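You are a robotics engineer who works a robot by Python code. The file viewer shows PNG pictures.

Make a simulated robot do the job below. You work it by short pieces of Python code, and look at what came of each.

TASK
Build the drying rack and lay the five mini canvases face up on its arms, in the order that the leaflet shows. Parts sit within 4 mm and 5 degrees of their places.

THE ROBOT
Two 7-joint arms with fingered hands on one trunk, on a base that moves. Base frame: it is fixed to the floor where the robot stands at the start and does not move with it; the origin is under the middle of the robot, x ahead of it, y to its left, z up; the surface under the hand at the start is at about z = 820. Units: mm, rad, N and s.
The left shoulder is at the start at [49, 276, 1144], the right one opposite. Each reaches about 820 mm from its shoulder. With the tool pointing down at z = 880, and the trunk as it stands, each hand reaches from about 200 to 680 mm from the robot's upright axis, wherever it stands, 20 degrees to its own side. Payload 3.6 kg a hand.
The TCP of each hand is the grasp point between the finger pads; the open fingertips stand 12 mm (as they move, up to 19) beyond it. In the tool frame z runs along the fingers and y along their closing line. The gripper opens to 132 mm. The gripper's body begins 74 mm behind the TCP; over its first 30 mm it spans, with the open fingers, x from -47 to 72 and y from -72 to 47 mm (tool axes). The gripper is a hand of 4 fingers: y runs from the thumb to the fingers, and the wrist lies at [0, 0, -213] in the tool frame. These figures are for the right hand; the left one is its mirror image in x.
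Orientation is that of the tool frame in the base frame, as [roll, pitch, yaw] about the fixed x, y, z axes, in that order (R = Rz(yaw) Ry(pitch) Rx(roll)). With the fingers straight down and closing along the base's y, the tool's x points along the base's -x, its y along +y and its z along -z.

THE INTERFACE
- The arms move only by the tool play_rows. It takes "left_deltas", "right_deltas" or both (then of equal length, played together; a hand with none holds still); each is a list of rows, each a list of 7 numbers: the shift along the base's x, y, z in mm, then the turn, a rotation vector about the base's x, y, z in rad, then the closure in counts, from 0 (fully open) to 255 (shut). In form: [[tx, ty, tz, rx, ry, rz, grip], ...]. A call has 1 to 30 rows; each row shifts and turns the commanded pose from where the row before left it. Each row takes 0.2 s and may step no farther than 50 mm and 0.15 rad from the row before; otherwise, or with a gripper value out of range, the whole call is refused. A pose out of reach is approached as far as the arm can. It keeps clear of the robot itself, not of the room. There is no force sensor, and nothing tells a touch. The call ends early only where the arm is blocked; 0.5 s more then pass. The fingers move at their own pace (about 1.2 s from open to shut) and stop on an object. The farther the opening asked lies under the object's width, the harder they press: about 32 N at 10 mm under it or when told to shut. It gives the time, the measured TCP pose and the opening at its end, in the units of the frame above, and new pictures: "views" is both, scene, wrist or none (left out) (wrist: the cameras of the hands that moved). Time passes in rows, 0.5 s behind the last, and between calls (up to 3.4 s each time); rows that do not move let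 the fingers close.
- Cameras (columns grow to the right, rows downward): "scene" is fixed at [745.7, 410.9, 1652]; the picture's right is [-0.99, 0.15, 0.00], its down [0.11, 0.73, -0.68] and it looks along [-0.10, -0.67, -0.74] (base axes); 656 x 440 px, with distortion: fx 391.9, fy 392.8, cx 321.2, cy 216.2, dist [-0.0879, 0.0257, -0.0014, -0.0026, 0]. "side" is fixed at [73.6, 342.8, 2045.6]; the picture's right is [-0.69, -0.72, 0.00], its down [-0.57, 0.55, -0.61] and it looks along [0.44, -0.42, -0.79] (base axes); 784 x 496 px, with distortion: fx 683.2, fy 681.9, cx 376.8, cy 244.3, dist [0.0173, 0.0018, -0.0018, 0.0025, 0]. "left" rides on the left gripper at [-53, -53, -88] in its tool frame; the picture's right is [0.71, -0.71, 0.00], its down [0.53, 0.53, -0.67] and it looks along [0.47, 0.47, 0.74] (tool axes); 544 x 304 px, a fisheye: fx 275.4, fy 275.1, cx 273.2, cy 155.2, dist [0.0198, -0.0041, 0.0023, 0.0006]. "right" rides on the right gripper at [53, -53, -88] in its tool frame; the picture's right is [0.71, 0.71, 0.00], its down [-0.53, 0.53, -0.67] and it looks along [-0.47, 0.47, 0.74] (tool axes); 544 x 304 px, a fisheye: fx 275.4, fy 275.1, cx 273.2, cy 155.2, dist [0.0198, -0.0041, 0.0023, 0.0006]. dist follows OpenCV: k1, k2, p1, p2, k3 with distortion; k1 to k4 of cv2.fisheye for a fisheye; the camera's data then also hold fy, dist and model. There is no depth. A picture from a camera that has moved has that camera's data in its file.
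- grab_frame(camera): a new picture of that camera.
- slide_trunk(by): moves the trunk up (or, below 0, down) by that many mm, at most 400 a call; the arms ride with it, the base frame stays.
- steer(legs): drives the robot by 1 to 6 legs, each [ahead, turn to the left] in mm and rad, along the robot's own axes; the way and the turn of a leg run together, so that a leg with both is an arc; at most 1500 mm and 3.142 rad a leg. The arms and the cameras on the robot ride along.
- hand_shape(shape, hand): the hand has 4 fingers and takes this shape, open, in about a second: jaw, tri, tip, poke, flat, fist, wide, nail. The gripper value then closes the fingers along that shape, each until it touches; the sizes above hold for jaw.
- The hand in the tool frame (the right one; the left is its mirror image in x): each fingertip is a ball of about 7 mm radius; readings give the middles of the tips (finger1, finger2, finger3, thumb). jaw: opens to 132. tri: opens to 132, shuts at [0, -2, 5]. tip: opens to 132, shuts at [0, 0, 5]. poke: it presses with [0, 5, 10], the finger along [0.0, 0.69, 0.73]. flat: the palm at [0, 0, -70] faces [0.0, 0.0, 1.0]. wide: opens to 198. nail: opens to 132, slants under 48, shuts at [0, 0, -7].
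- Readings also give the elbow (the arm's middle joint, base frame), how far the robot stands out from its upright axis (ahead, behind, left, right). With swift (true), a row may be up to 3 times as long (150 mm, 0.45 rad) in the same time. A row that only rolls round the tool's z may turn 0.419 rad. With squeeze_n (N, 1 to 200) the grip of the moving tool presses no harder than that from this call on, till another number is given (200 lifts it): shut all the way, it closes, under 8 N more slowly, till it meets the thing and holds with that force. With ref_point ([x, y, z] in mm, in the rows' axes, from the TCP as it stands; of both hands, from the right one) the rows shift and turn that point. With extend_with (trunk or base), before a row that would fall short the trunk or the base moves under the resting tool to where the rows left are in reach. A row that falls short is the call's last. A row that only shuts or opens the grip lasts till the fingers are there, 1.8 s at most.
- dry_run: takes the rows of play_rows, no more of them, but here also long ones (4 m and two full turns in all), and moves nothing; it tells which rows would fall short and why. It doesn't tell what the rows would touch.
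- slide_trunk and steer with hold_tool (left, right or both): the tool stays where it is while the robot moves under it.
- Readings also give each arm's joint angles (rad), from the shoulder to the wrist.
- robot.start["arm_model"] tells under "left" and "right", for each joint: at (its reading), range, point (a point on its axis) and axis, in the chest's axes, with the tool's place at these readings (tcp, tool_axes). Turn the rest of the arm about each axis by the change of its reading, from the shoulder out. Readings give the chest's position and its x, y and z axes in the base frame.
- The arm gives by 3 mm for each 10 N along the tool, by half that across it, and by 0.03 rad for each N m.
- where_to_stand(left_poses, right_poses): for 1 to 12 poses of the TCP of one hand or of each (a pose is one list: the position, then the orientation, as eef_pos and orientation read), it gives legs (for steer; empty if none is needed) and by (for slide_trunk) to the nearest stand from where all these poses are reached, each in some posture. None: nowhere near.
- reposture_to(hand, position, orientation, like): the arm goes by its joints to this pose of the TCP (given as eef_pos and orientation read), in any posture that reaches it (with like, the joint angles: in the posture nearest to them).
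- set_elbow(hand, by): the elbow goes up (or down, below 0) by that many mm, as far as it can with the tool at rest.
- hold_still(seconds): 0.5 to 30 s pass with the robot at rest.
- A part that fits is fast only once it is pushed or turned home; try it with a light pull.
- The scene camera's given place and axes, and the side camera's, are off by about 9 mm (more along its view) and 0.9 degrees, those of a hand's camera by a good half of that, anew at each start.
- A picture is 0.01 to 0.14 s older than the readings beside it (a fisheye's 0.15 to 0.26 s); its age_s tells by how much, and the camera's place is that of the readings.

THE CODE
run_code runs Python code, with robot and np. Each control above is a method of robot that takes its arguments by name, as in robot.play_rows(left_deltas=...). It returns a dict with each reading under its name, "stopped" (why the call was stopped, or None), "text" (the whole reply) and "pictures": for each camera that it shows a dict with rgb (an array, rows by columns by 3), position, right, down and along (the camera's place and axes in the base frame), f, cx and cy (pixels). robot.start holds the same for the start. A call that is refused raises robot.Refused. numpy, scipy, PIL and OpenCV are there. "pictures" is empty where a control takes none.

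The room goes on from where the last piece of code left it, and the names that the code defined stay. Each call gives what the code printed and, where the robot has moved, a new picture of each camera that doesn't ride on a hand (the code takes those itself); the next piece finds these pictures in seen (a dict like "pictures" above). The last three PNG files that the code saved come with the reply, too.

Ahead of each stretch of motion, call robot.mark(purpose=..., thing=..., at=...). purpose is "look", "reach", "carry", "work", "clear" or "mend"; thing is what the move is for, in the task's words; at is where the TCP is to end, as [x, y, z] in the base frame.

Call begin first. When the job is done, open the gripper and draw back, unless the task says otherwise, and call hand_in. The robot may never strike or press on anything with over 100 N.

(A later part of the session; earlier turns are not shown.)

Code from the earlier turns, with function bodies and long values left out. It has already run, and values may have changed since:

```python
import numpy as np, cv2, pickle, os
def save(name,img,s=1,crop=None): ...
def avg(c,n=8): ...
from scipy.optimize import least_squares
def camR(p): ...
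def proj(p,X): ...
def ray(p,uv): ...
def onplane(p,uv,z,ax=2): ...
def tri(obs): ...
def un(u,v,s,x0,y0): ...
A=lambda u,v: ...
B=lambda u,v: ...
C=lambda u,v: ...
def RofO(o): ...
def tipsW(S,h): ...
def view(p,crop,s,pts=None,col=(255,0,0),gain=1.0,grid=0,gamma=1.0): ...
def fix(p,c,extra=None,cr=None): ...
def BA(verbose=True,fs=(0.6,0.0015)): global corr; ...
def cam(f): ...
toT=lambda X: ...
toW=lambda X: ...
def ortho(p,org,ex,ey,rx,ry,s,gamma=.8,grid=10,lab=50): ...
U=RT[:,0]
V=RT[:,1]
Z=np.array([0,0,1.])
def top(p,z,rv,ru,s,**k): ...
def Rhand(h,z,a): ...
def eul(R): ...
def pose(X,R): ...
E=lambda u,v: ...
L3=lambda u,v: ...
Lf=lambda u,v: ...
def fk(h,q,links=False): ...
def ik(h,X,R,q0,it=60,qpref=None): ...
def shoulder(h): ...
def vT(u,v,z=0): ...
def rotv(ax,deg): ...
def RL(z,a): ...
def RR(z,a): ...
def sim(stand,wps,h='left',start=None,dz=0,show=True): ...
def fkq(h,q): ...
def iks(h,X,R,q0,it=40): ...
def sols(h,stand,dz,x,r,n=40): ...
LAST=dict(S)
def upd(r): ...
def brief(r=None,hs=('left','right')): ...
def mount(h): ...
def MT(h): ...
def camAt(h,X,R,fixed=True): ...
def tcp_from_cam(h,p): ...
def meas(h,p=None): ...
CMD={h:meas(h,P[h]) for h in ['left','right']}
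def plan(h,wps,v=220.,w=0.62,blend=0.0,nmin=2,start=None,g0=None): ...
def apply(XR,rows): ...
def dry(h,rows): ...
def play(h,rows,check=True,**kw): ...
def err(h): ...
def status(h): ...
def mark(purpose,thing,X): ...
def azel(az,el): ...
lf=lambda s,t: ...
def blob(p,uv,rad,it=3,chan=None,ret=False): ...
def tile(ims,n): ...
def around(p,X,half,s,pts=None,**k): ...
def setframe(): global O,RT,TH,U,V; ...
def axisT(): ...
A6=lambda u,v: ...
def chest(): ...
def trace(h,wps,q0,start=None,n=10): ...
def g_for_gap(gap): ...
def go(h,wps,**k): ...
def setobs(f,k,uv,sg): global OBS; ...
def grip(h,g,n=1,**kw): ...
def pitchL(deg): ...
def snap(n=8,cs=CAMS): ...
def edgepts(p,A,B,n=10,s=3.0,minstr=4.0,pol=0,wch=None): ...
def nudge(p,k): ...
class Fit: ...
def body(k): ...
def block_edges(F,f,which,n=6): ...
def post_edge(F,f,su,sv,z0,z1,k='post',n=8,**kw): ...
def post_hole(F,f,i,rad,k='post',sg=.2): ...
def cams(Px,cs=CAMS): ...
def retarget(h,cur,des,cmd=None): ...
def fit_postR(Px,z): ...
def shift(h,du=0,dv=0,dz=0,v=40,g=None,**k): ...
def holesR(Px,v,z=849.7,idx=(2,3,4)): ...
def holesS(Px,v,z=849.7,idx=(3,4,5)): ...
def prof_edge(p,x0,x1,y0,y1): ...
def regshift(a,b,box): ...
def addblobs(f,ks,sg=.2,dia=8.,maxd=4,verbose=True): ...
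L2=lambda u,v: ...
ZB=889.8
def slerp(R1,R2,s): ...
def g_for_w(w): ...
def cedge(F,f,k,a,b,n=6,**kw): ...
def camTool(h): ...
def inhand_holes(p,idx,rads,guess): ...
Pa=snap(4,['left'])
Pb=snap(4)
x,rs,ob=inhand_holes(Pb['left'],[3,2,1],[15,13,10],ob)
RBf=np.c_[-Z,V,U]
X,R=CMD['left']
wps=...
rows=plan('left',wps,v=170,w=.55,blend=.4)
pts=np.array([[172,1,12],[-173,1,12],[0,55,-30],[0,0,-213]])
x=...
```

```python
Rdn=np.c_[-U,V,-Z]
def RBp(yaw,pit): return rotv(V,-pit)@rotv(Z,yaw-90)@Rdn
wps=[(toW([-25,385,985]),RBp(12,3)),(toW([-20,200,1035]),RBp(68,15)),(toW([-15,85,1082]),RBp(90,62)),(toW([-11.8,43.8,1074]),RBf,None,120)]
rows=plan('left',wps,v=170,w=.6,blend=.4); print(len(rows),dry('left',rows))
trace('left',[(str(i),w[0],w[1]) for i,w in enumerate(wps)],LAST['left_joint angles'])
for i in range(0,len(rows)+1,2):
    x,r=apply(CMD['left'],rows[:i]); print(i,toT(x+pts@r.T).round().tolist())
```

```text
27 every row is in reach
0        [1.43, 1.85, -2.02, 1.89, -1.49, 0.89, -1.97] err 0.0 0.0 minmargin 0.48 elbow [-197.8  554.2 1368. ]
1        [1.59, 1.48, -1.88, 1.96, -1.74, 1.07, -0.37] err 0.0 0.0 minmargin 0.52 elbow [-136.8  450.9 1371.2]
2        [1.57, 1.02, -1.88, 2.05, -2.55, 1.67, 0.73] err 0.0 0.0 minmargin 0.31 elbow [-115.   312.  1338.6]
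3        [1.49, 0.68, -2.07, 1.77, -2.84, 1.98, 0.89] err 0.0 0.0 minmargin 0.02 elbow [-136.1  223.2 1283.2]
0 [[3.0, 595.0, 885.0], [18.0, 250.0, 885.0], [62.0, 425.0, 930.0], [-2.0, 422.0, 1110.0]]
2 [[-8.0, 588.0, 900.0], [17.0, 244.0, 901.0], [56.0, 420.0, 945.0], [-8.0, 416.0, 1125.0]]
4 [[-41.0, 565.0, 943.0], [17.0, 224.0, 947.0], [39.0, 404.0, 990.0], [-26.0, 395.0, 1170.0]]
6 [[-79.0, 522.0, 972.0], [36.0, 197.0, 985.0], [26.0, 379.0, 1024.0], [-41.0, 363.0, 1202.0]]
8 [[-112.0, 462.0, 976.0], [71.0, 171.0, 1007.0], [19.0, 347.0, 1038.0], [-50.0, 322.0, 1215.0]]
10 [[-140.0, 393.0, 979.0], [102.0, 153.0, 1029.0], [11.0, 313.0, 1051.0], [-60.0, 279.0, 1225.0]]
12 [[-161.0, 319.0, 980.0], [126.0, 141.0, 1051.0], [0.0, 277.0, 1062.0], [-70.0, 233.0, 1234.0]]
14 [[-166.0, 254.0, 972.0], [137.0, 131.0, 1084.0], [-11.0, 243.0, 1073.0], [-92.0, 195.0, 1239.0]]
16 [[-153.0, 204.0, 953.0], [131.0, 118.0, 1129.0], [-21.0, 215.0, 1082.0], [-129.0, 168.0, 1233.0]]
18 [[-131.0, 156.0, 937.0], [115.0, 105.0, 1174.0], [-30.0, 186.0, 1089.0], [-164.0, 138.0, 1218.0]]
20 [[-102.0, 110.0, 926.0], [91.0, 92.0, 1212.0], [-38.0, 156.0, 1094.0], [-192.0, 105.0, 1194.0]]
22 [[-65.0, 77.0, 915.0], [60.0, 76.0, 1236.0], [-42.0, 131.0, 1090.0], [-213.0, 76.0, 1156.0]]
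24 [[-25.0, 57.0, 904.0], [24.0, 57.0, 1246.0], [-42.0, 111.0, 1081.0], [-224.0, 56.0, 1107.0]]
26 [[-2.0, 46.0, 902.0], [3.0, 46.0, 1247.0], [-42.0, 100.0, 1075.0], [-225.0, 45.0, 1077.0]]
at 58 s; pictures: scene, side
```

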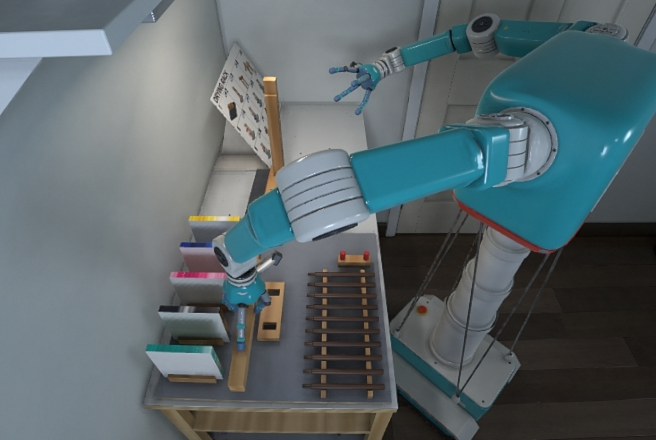

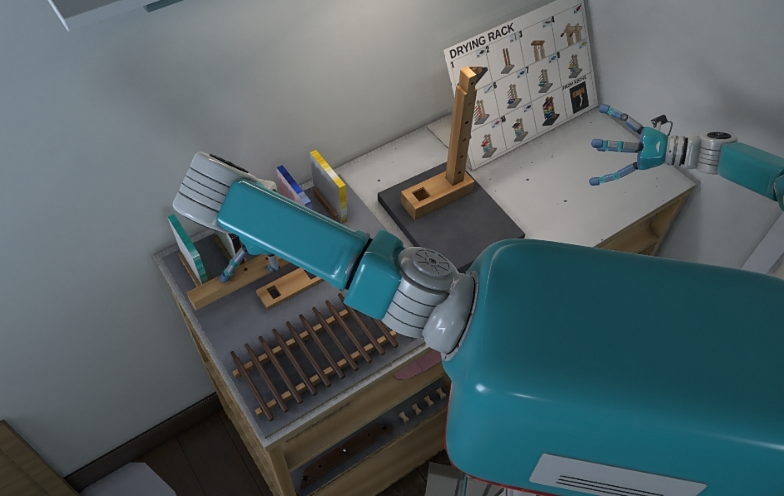

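```python
play('left',rows,check=False); status('left'); print(LAST['left_fingertips'])
P11=snap()
save('l.png',view(P11['left'],(0,0,544,304),3,gamma=.8)); save('r.png',view(P11['right'],(130,0,400,150),6,gamma=.7)); save('a.png',tile([view(P11['scene'],(220,60,340,230),6,gamma=.8),view(P11['side'],(370,50,520,220),6,gamma=.8)],2))
```

```text
t=64.0 left cmd [ -11.8   43.8 1074. ] meas-cmd [ 1.  -0.2 -1. ] mrad [ 1.4  1.6 -1.5] w 27.9 q [1.64, 0.59, -2.27, 1.78, -2.65, 1.91, 1.07] elbow [-154.1  191.  1313.8]
[[-93.7, -0.5, -7.0], [0.5, 19.6, 4.1], [94.2, 0.4, -7.9], [-0.3, -17.9, 4.2]]
at 64 s; pictures: scene, side, l.png, r.png, a.png
```

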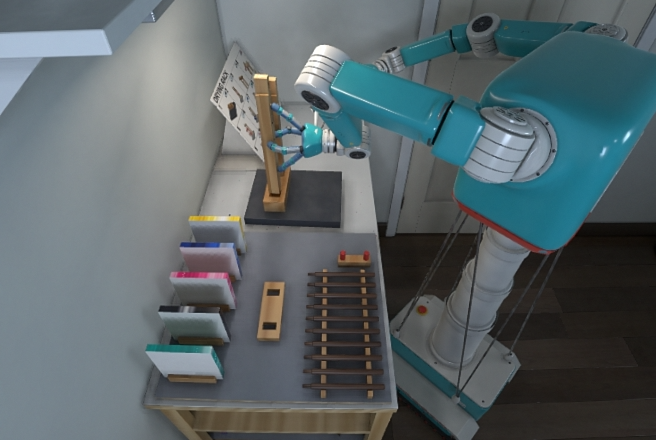

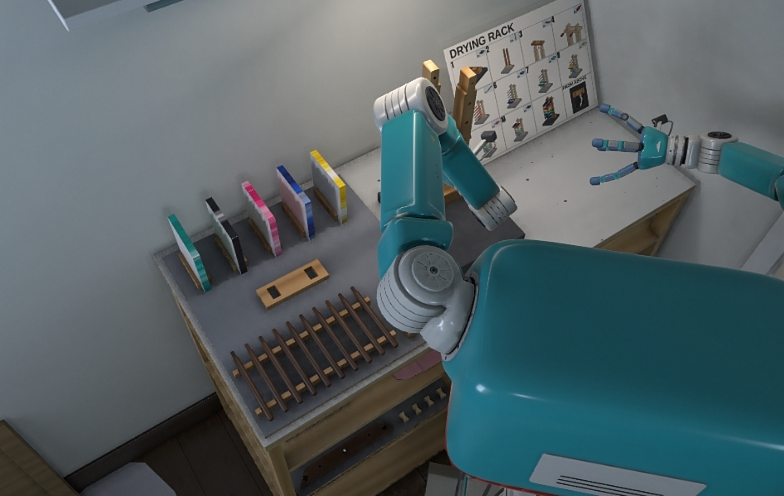

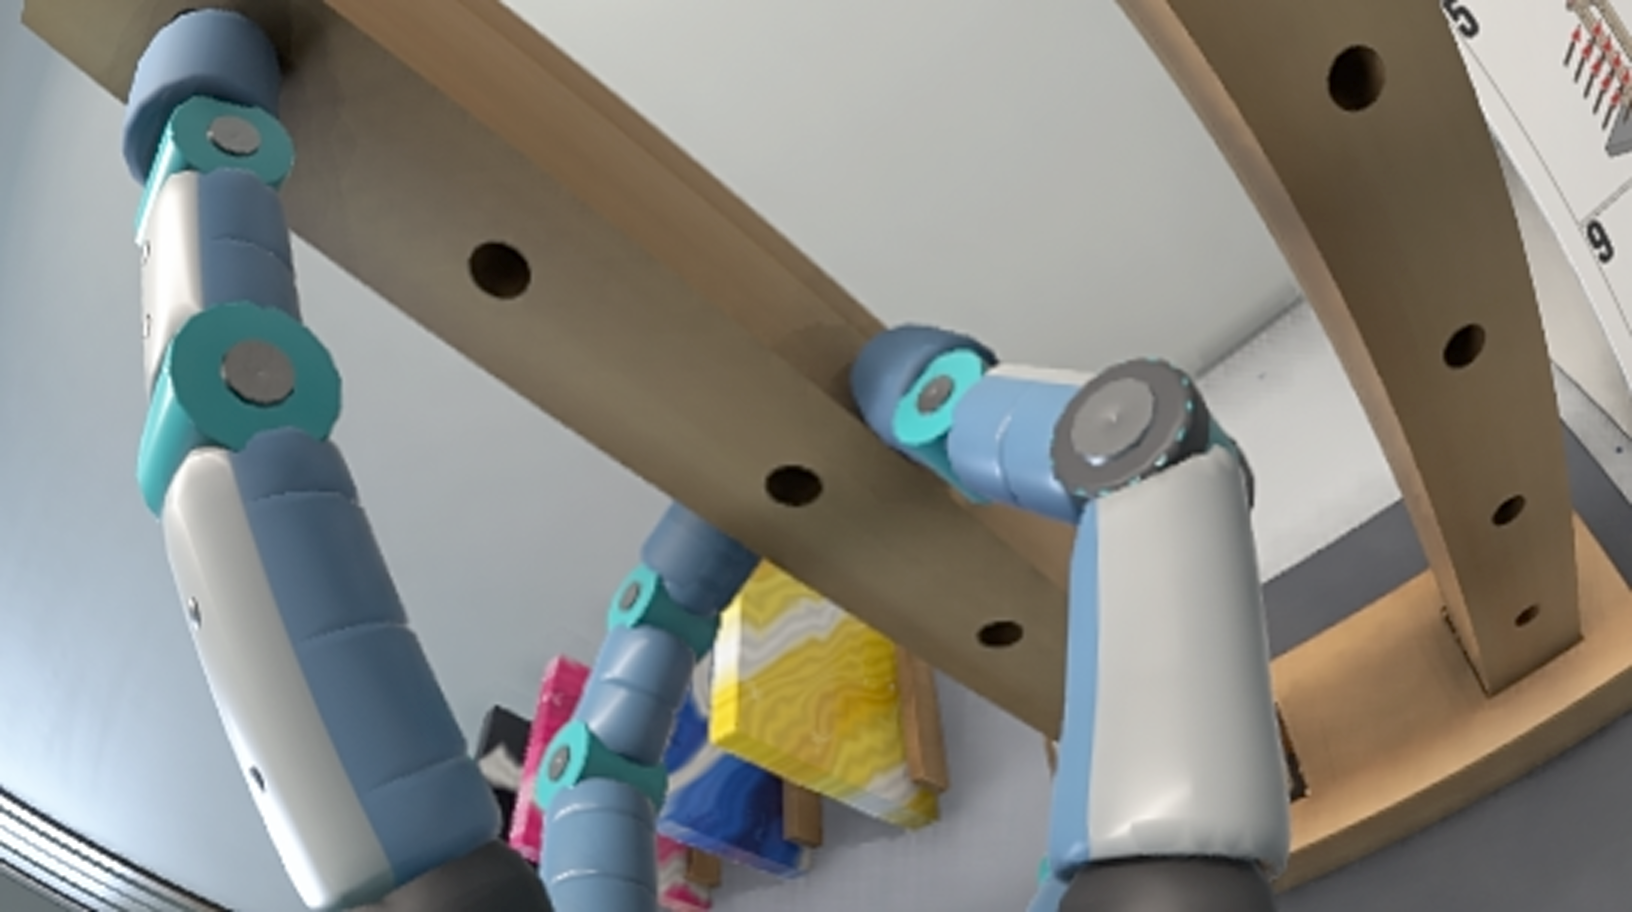

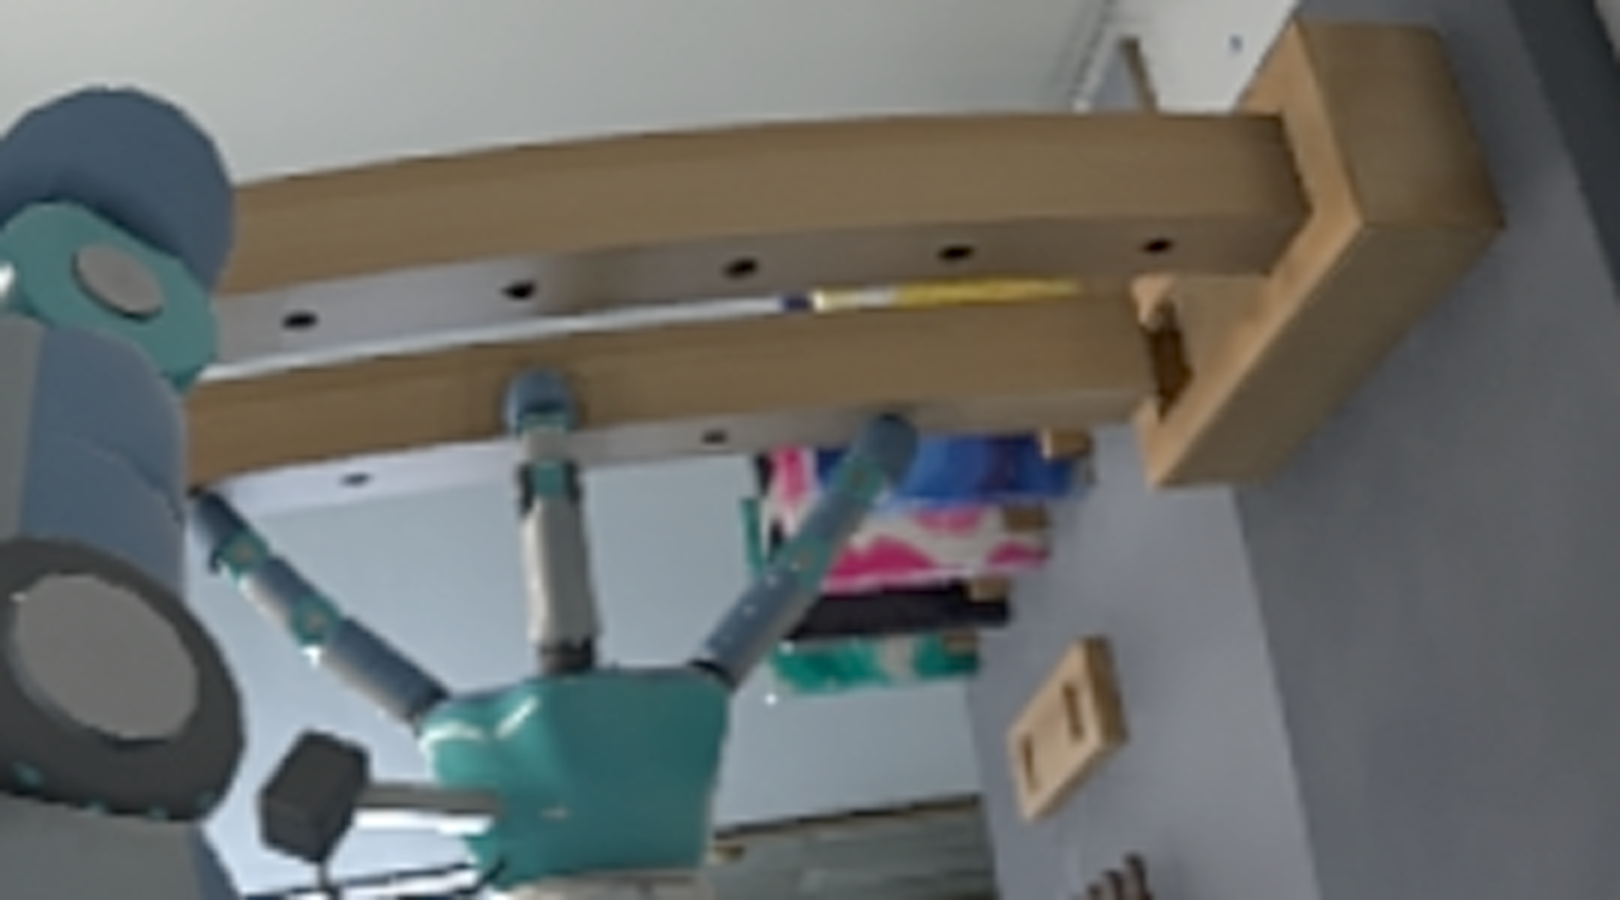

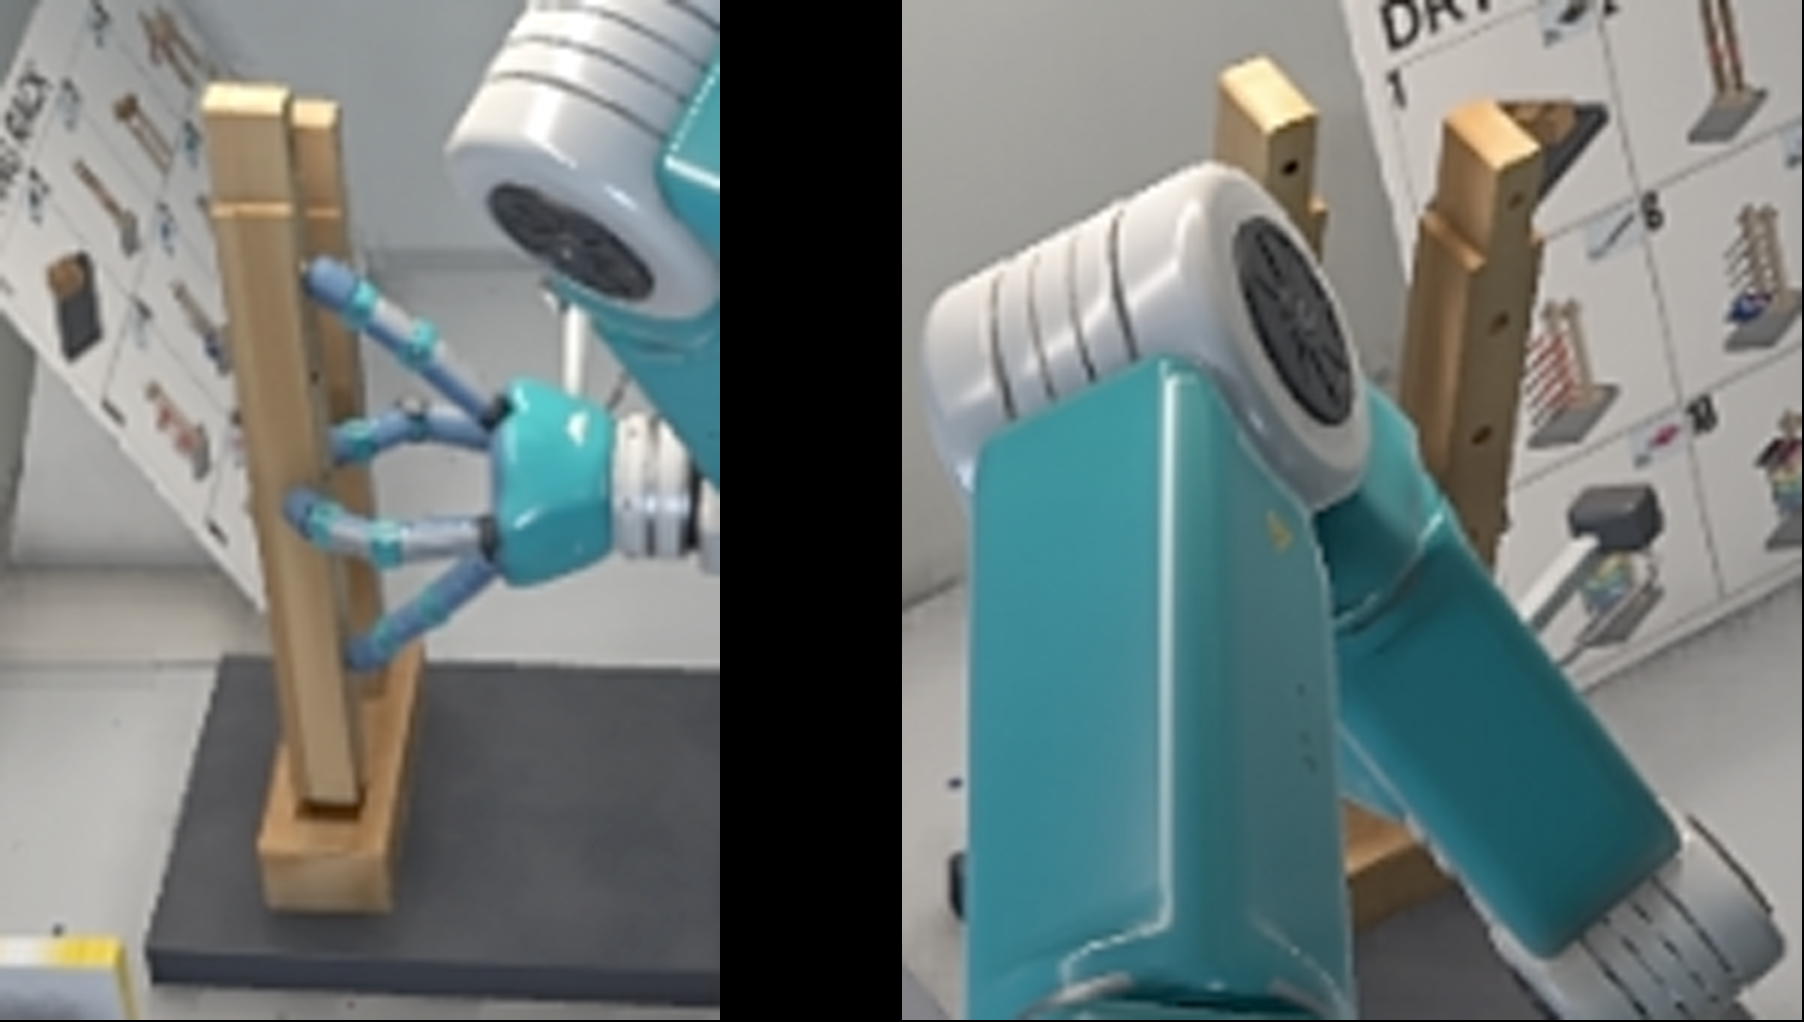

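```python
HZ=[74.8,124.65,174.5,224.35,274.2,325.8]
def fit_postL(Px,z,extra=True,prior=None):
    F=Fit(cams(Px),{'post':(prior if prior is not None else [0,45,z,0,0,0],[3,3,3,15,15,50]),'R':([0.4,-45,849.8,0,0,0],[.5,.3,.2,3,3,10]),'blk':([30.05,79.9,16.05],[.1,.15,.1]),'pw':([14.95],[.05])})
    dz=z-ZB
    block_edges(F,'left','frontR Rf'); block_edges(F,'right','front right Rf Rr Lf Lr'); block_edges(F,'scene','front left Ll Lf')
    for i,r in zip((3,2,1),(15,13,10)): post_hole(F,'left',i,r)
    post_edge(F,'left',-1,1,195,255); post_edge(F,'left',-1,1,120,155,n=5); post_edge(F,'left',1,-1,185,265); post_edge(F,'left',-1,-1,195,255,smax=2.5,minstr=1.5)
    for i in (1,3): post_hole(F,'right',i,4)
    post_hole(F,'side',5,3)
    post_edge(F,'right',1,-1,max(25,25-dz),160); post_edge(F,'right',1,-1,190,260); post_edge(F,'right',-1,1,max(15,15-dz),60,n=5); post_edge(F,'right',-1,1,95,160,n=5); post_edge(F,'right',-1,1,195,250,n=5)
    post_edge(F,'scene',1,1,max(30,30-dz),300,n=14)
    B_=body('post')
    if dz>4: F.edge('scene',lambda x:(B_(x,(-12,15,0)),B_(x,(12,15,0))),n=5); F.edge('right',lambda x:(B_(x,(-12,-15,0)),B_(x,(8,-15,0))),n=5)
    c=F.cam('left')
    for i in range(5):
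        X=toW([-14.6,-45,849.8+HZ[i]]); q=proj(c,X)[0]
        if 12<q[1]<290 and q[0]<530: post_hole(F,'left',i,max(4,6*275/np.linalg.norm(X-c['position'])),k='R',sg=.3)
        post_hole(F,'right',i,5,k='R')
    post_edge(F,'right',1,-1,70,280,k='R',n=10)
    for i in (4,5): post_hole(F,'side',i,3,k='R',sg=.3)
    F.solve(show=['post','R','cam_left','cam_right']); return F
F=fit_postL(P11,901); F.report()
save('a.png',F.draw('left',(0,0,544,304),3)); save('b.png',F.draw('right',(150,0,400,100),7)); save('c.png',F.draw('scene',(245,70,310,220),7))
```

```text
post [-0.85, 44.61, 900.82, -0.74, 5.9, -43.02] sd [0.29, 0.36, 0.23, 1.87, 1.65, 3.1]
  R [0.19, -44.99, 849.82, 1.72, 0.01, 0.27] sd [0.25, 0.25, 0.16, 1.62, 1.58, 9.48]
  cam_left [-0.54, 0.48, -0.98, -0.87, 0.25, -0.98] sd [0.36, 0.37, 0.32, 1.92, 1.53, 1.42]
  cam_right [-0.43, 0.74, -0.21, -0.31, 1.05, 0.83] sd [0.62, 0.64, 0.48, 1.52, 1.36, 1.43]
left0:5/0.20 left1:6/-0.10 right2:6/-0.12 right3:6/0.13 right4:6/0.09 right5:6/0.06 right6:6/0.15 right7:6/-0.16 scene8:6/0.02 scene9:6/-0.62 scene10:6/0.06 scene11:6/-0.08 left12:8/-0.03 left13:4/-0.05 left14:6/-0.01 left15:8/-0.05 right16:8/-0.10 right17:8/-0.06 right18:5/-0.06 right19:5/0.09 right20:5/0.10 scene21:13/-0.01 scene22:5/0.20 right23:5/-0.29 right24:10/-0.00
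[('left', [-0.13, 0.31]), ('left', [-0.14, 0.06]), ('left', [-0.03, 0.08]), ('right', [-0.22, -0.04]), ('right', [-0.43, 0.19]), ('side', [-0.01, 0.03]), ('left', [0.63, -0.59]), ('right', [-0.12, 0.09]), ('left', [-0.09, -0.14]), ('right', [-0.03, 0.13]), ('left', [-0.16, -0.02]), ('right', [0.06, 0.04]), ('left', [0.1, 0.15]), ('right', [-0.04, 0.0]), ('right', [0.1, -0.03]), ('side', [-0.14, 0.1]), ('side', [0.15, -0.13])]
at 64 s; pictures: a.png, b.png, c.png
```

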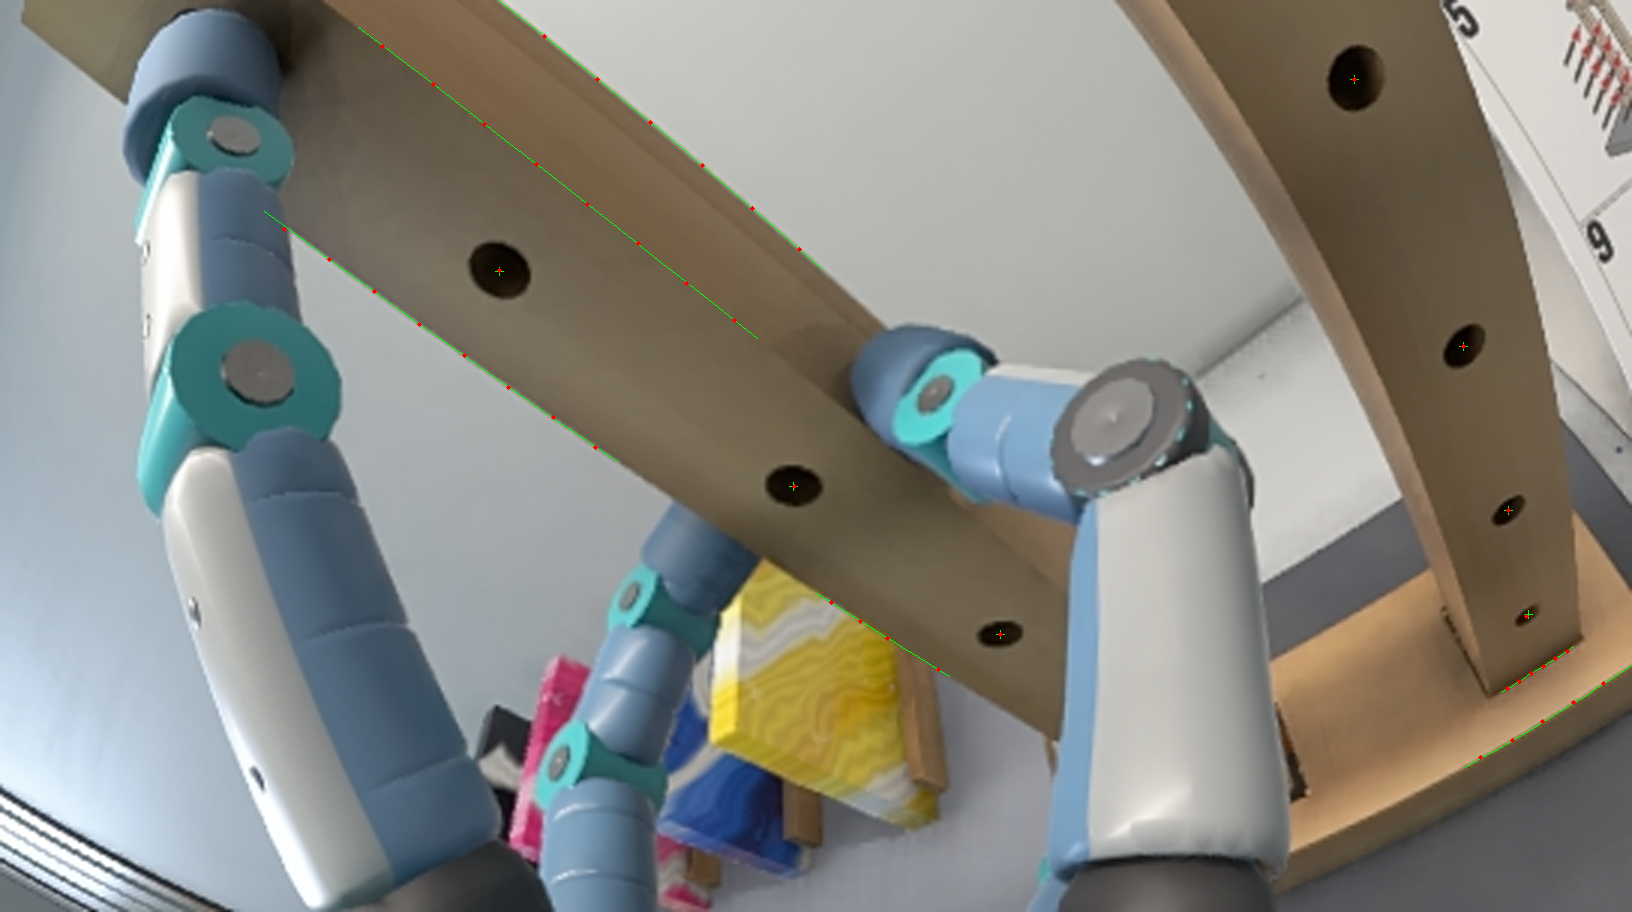

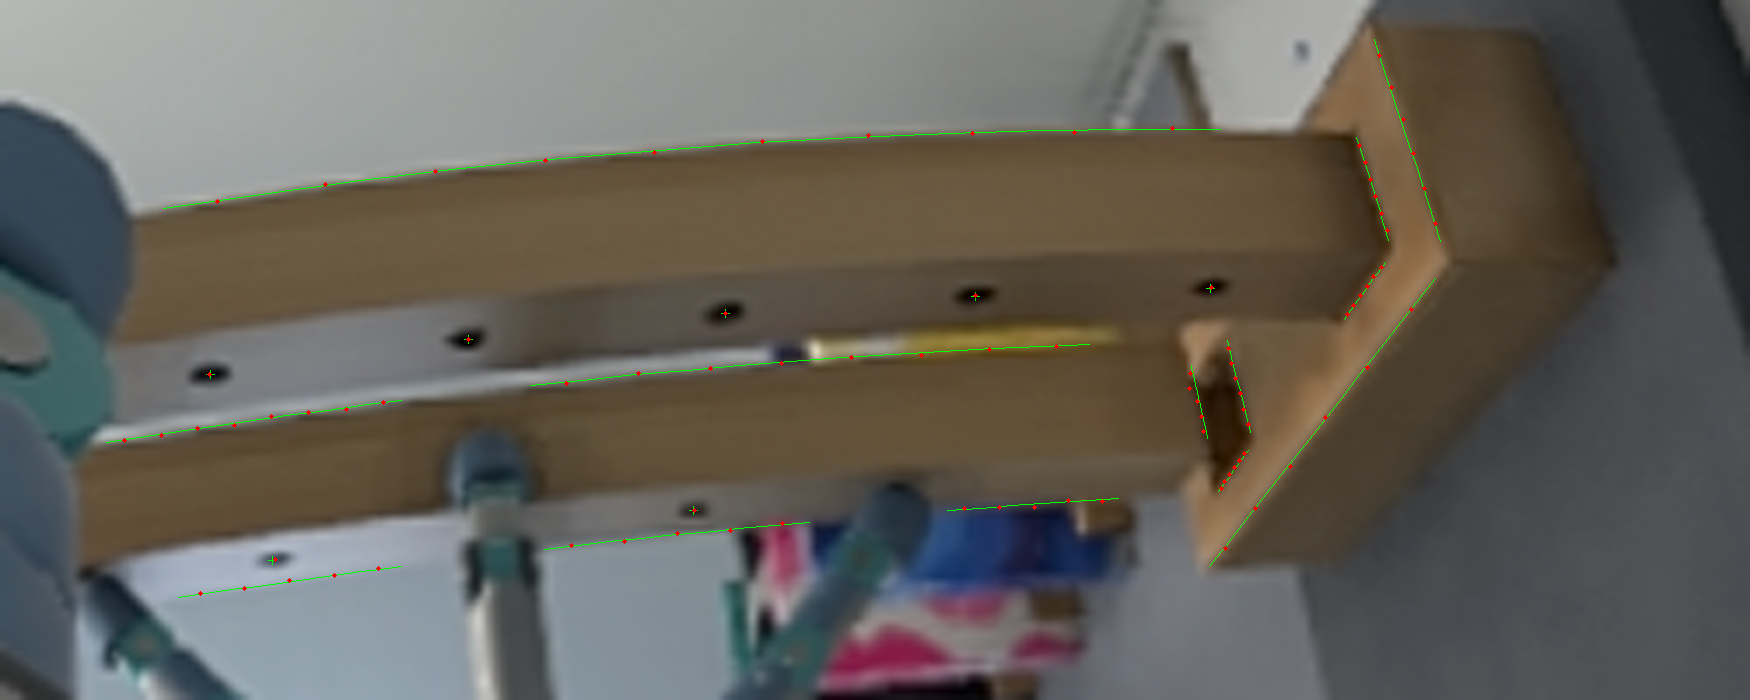

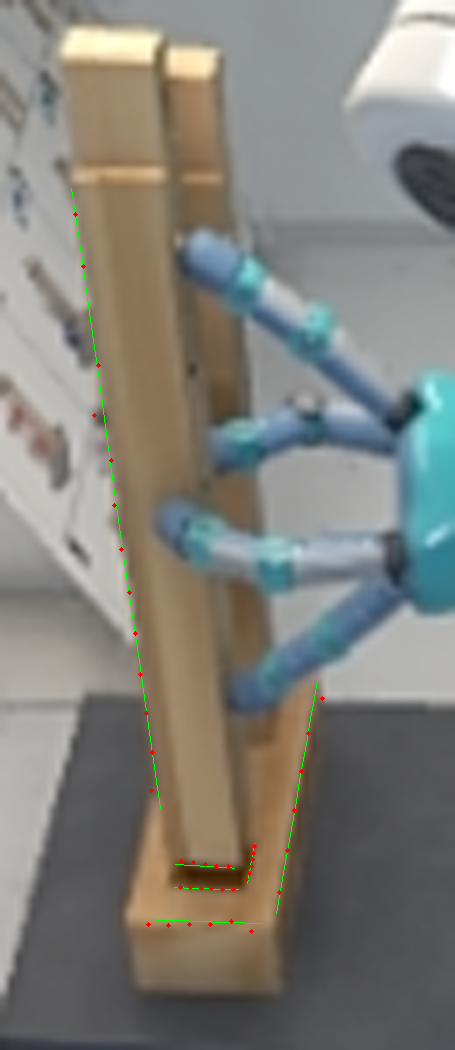

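```python
X,R=retarget('left',F.x['post'],[0.2,45,891.8,0,0,0])
go('left',[(X,R)],v=25,w=.12); status('left')
P12=snap(); F=fit_postL(P12,891.8)
```

```text
t=65.1 left cmd [ -11.7   43.6 1064.9] meas-cmd [ 0.3  0.9 -1.2] mrad [ 3.5 -2.1  1. ] w 27.9 q [1.63, 0.52, -2.3, 1.71, -2.57, 1.91, 1.11] elbow [-161.5  174.4 1311.4]
  post [0.61, 46.89, 891.75, 4.14, -4.24, 3.23] sd [0.32, 0.44, 0.29, 2.33, 1.86, 3.14]
  R [0.17, -45.06, 849.81, 1.46, -0.71, 2.29] sd [0.24, 0.26, 0.16, 1.77, 1.61, 9.51]
  cam_left [-0.32, 0.89, -0.2, -0.73, -1.58, 0.11] sd [0.41, 0.37, 0.33, 1.93, 1.66, 1.53]
  cam_right [-0.53, 0.35, 0.23, -1.5, 0.31, -0.45] sd [0.62, 0.64, 0.49, 1.53, 1.37, 1.47]
at 65 s; pictures: scene, side
```

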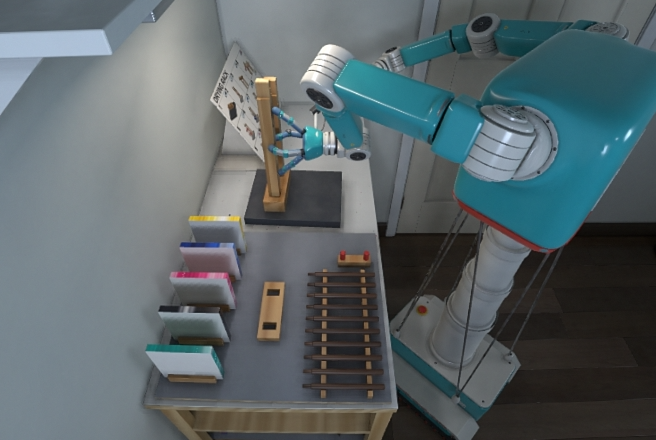

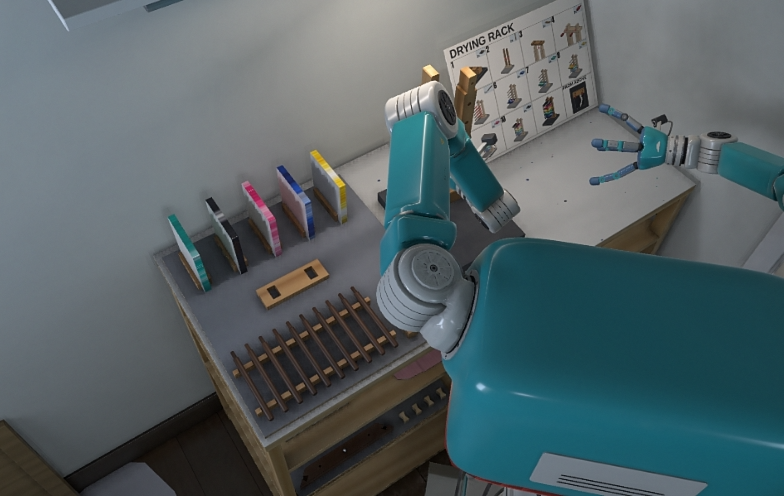

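```python
X,R=CMD['left']
go('left',[(X+vT(-.3,-1.4,-.7),R,None,8),(X+vT(-.3,-1.4,-3.5),R,None,12)]); status('left')
P12=snap(); F=fit_postL(P12,888.5)
```

```text
t=66.1 left cmd [ -12.    42.2 1061.4] meas-cmd [-0.7 -0.   0.2] mrad [ 4.  -2.1  1.9] w 27.9 q [1.62, 0.52, -2.3, 1.7, -2.57, 1.9, 1.11] elbow [-165.2  174.2 1306.4]
  post [0.24, 44.31, 891.17, 3.97, -4.27, 3.73] sd [0.32, 0.44, 0.28, 2.33, 1.89, 3.14]
  R [0.11, -45.02, 849.76, 0.76, 0.27, 1.49] sd [0.24, 0.26, 0.16, 1.77, 1.62, 9.52]
  cam_left [-0.53, -0.82, 0.33, 0.25, -1.66, -0.52] sd [0.41, 0.37, 0.33, 1.93, 1.67, 1.52]
  cam_right [-0.27, 0.55, -0.05, -0.56, -0.9, -0.31] sd [0.62, 0.64, 0.5, 1.53, 1.37, 1.49]
at 66 s; pictures: scene, side
```

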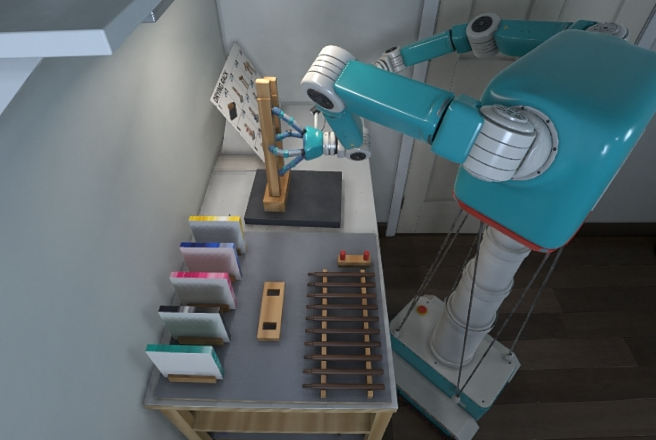

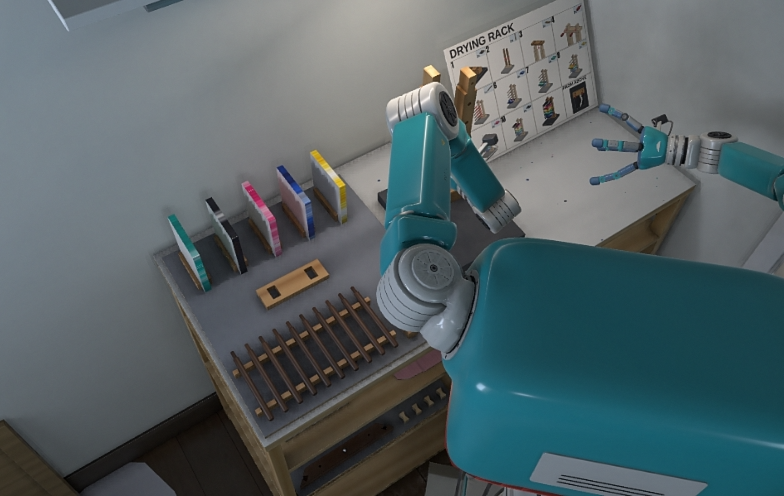

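```python
F.report()
save('a.png',tile([view(P11['right'],(300,30,350,85),14,gamma=.7),view(P12['right'],(300,30,350,85),14,gamma=.7)],2))
save('b.png',tile([view(P11['scene'],(262,180,290,205),24,gamma=.8),view(P12['scene'],(262,180,290,205),24,gamma=.8)],2))
x,rs,ob=inhand_holes(P12['left'],[3,2,1],[15,13,10],ob); print(np.round(x,3).tolist(),rs.tolist())
x,rs,ob=inhand_holes(P11['left'],[3,2,1],[15,13,10],ob); print(np.round(x,3).tolist(),rs.tolist())
```

```text
left0:5/0.14 left1:6/-0.11 right2:6/-0.10 right3:6/0.05 right4:6/0.08 right5:6/-0.06 right6:6/-0.02 right7:6/0.09 scene8:6/0.19 scene9:6/-0.18 scene10:6/-0.00 scene11:6/-0.12 left12:8/0.00 left13:5/-0.04 left14:6/0.00 left15:8/-0.08 right16:8/-0.11 right17:8/-0.12 right18:5/0.05 right19:5/0.07 right20:1/0.02 scene21:13/0.04 right22:10/-0.07
[('left', [-0.11, 0.23]), ('left', [-0.1, 0.02]), ('left', [0.04, 0.06]), ('right', [0.05, 0.12]), ('right', [-0.01, 0.13]), ('side', [-1.68, 2.89]), ('left', [-0.01, -0.14]), ('right', [0.09, 0.04]), ('left', [-0.05, -0.12]), ('right', [-0.22, 0.09]), ('left', [0.01, 0.14]), ('right', [0.0, 0.08]), ('right', [-0.07, -0.08]), ('right', [0.13, 0.05]), ('side', [0.1, -0.09]), ('side', [0.03, 0.03])]
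[-2.415, 1.17, -3.439, -0.001, 0.004] [-0.01, 0.01, 0.02, -0.03, -0.01, 0.02]
[-2.433, 1.14, -3.482, -0.001, 0.003] [-0.01, 0.01, 0.02, -0.03, -0.01, 0.02]
at 66 s; pictures: a.png, b.png
```

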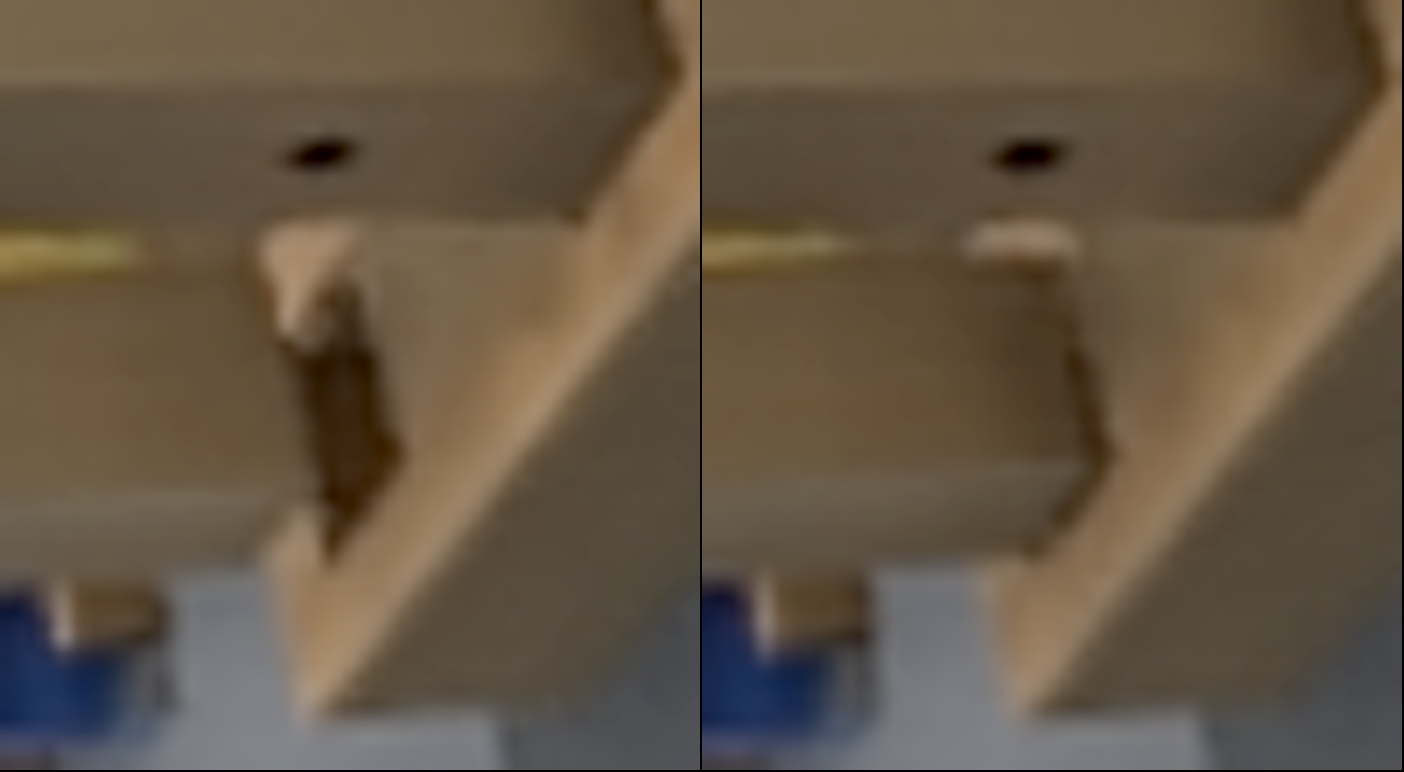

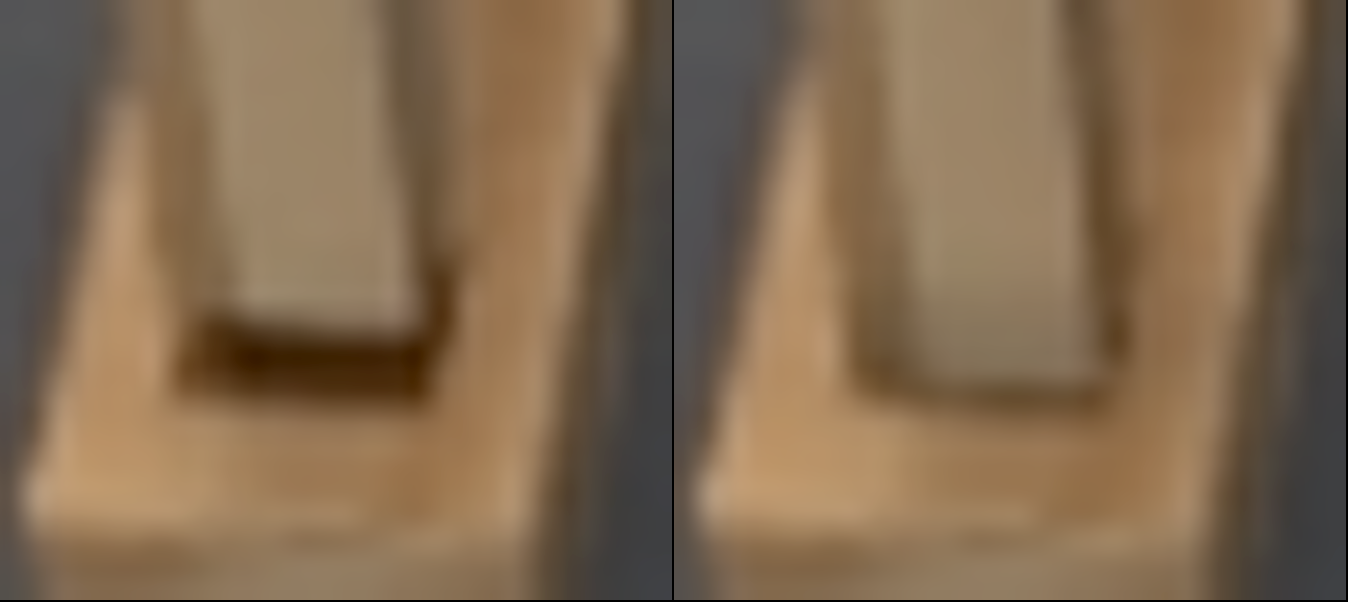

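```python
X,R=CMD['left']; mark('work','the second post',X-Z*42)
shift('left',0,.4,-14,v=20); status('left')
P12=snap(); F=fit_postL(P12,876.5)
```

```text
t=67.8 left cmd [ -12.    42.6 1047.4] meas-cmd [ 0.7 -0.   0.3] mrad [ 3.7 -2.8 -0.8] w 27.8 q [1.59, 0.49, -2.31, 1.66, -2.58, 1.9, 1.12] elbow [-165.3  169.7 1294.6]
  post [0.19, 45.08, 875.79, 2.31, -0.85, 4.23] sd [0.32, 0.44, 0.27, 2.34, 1.93, 3.15]
  R [0.11, -45.09, 849.86, 1.59, -0.21, 2.3] sd [0.24, 0.26, 0.16, 1.78, 1.63, 9.5]
  cam_left [-0.39, 1.16, 1.42, -0.86, -1.89, -0.16] sd [0.39, 0.36, 0.32, 1.95, 1.68, 1.53]
  cam_right [-0.3, 0.54, -0.35, -1.14, -0.92, 0.07] sd [0.62, 0.64, 0.49, 1.53, 1.37, 1.51]
at 68 s; pictures: scene, side
```

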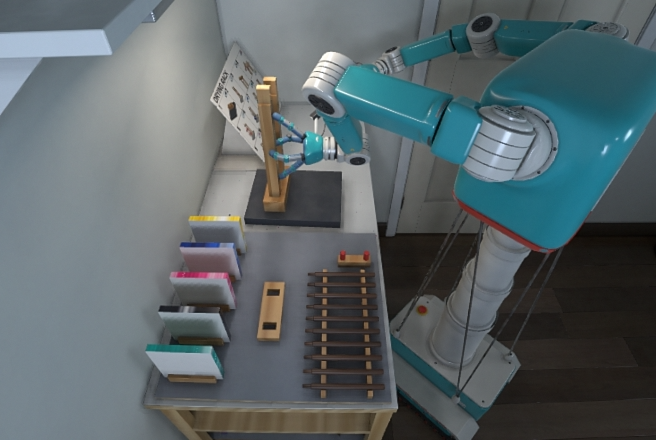

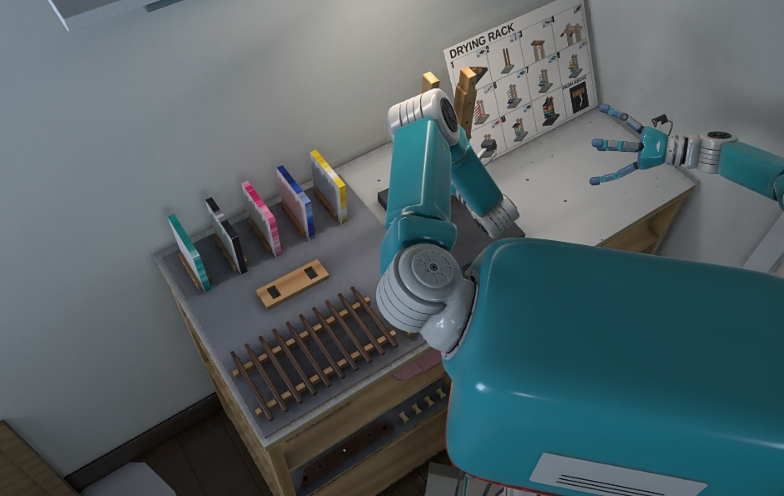

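```python
X,R=CMD['left']
go('left',[(X-Z*24,R,None,40),(X-Z*30.5,R,None,15)]); status('left')
Pa=snap(); F=fit_postL(Pa,850); x,rs,ob=inhand_holes(Pa['left'],[3,2,1],[15,13,10],ob); print(np.round(x,3).tolist())
shift('left',0,0,7.5,v=15); status('left')
Pb=snap(); F=fit_postL(Pb,850); x,rs,ob=inhand_holes(Pb['left'],[3,2,1],[15,13,10],ob); print(np.round(x,3).tolist())
```

```text
t=69.6 left cmd [ -12.    42.6 1016.9] meas-cmd [0.6 0.5 5.1] mrad [ 0.6 -6.6  2.1] w 27.8 q [1.52, 0.46, -2.31, 1.58, -2.6, 1.89, 1.14] elbow [-169.5  166.  1269.9]
  post [0.05, 45.08, 849.92, 0.26, -0.29, 7.69] sd [0.31, 0.41, 0.25, 2.07, 1.8, 3.09]
  R [0.04, -45.01, 849.84, -0.06, 1.19, 1.37] sd [0.23, 0.26, 0.16, 1.71, 1.62, 9.49]
  cam_left [-0.06, 1.02, -0.25, -0.54, -0.39, 0.5] sd [0.35, 0.34, 0.31, 1.94, 1.64, 1.47]
  cam_right [-0.2, 0.34, 0.27, -0.32, -1.15, -0.23] sd [0.62, 0.64, 0.49, 1.52, 1.38, 1.51]
[-3.069, 1.033, -3.305, -0.0, 0.012]
t=71.0 left cmd [ -12.    42.6 1024.4] meas-cmd [-0.5  0.8  0.1] mrad [ 2.1 -2.9  0.1] w 27.8 q [1.53, 0.46, -2.31, 1.6, -2.59, 1.89, 1.14] elbow [-166.2  167.9 1274.4]
  post [-0.05, 44.99, 850.52, 0.73, -0.69, 4.48] sd [0.32, 0.41, 0.25, 2.1, 1.83, 3.08]
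  R [0.15, -45.12, 849.85, 0.41, 0.72, 3.18] sd [0.23, 0.26, 0.16, 1.72, 1.63, 9.49]
  cam_left [0.79, 1.7, 0.8, -0.16, -1.03, 0.58] sd [0.35, 0.34, 0.31, 1.94, 1.65, 1.51]
  cam_right [0.11, 0.43, 0.23, 0.08, -1.09, 2.24] sd [0.62, 0.64, 0.49, 1.52, 1.37, 1.52]
[-2.453, 0.971, -3.238, 0.001, 0.006]
at 71 s; pictures: scene, side
```

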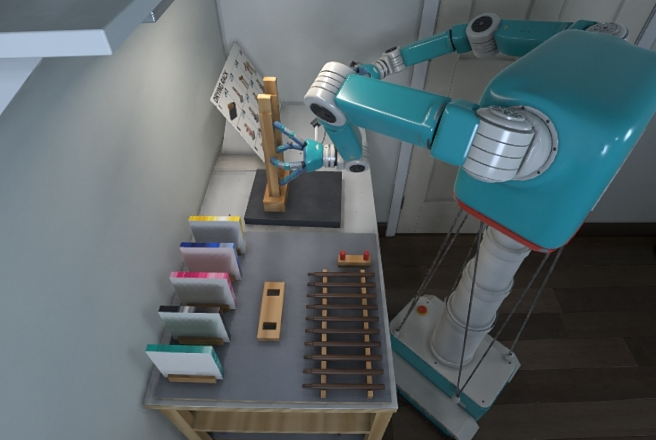

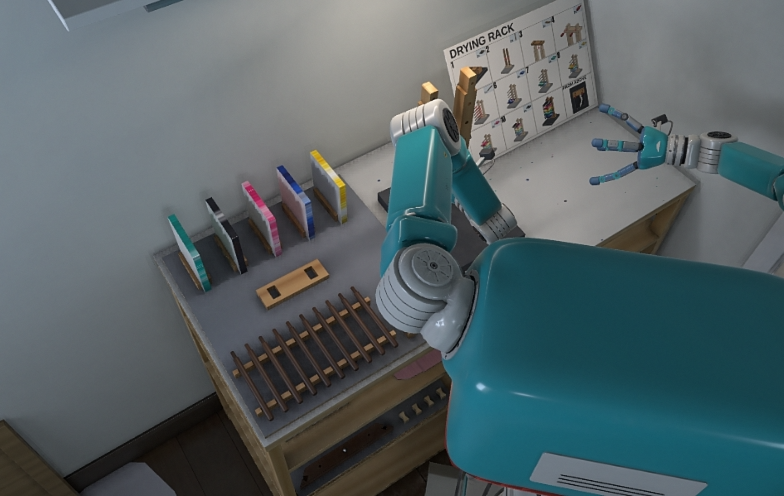

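```python
shift('left',0,0,2.5,v=15,nmin=1); status('left')
Pb=snap(); F=fit_postL(Pb,851.5); x,rs,ob=inhand_holes(Pb['left'],[3,2,1],[15,13,10],ob); print(np.round(x,3).tolist())
```

```text
t=71.7 left cmd [ -12.    42.6 1026.9] meas-cmd [ 0.1  1.1 -0.3] mrad [ 2.1 -2.9  0.7] w 27.8 q [1.54, 0.46, -2.31, 1.6, -2.59, 1.89, 1.13] elbow [-165.6  170.4 1275.7]
  post [0.19, 45.27, 852.77, 0.27, -1.65, 3.34] sd [0.31, 0.41, 0.25, 2.09, 1.82, 3.09]
  R [0.11, -45.09, 849.85, 0.22, 1.32, 2.83] sd [0.23, 0.26, 0.16, 1.72, 1.63, 9.49]
  cam_left [1.34, 0.83, 1.47, 1.11, -1.13, 0.34] sd [0.35, 0.34, 0.31, 1.93, 1.64, 1.52]
  cam_right [-0.03, 0.31, 0.14, -0.47, -0.95, 2.23] sd [0.62, 0.64, 0.49, 1.52, 1.37, 1.52]
[-2.463, 0.942, -3.265, 0.0, 0.006]
at 72 s; pictures: scene, side
```

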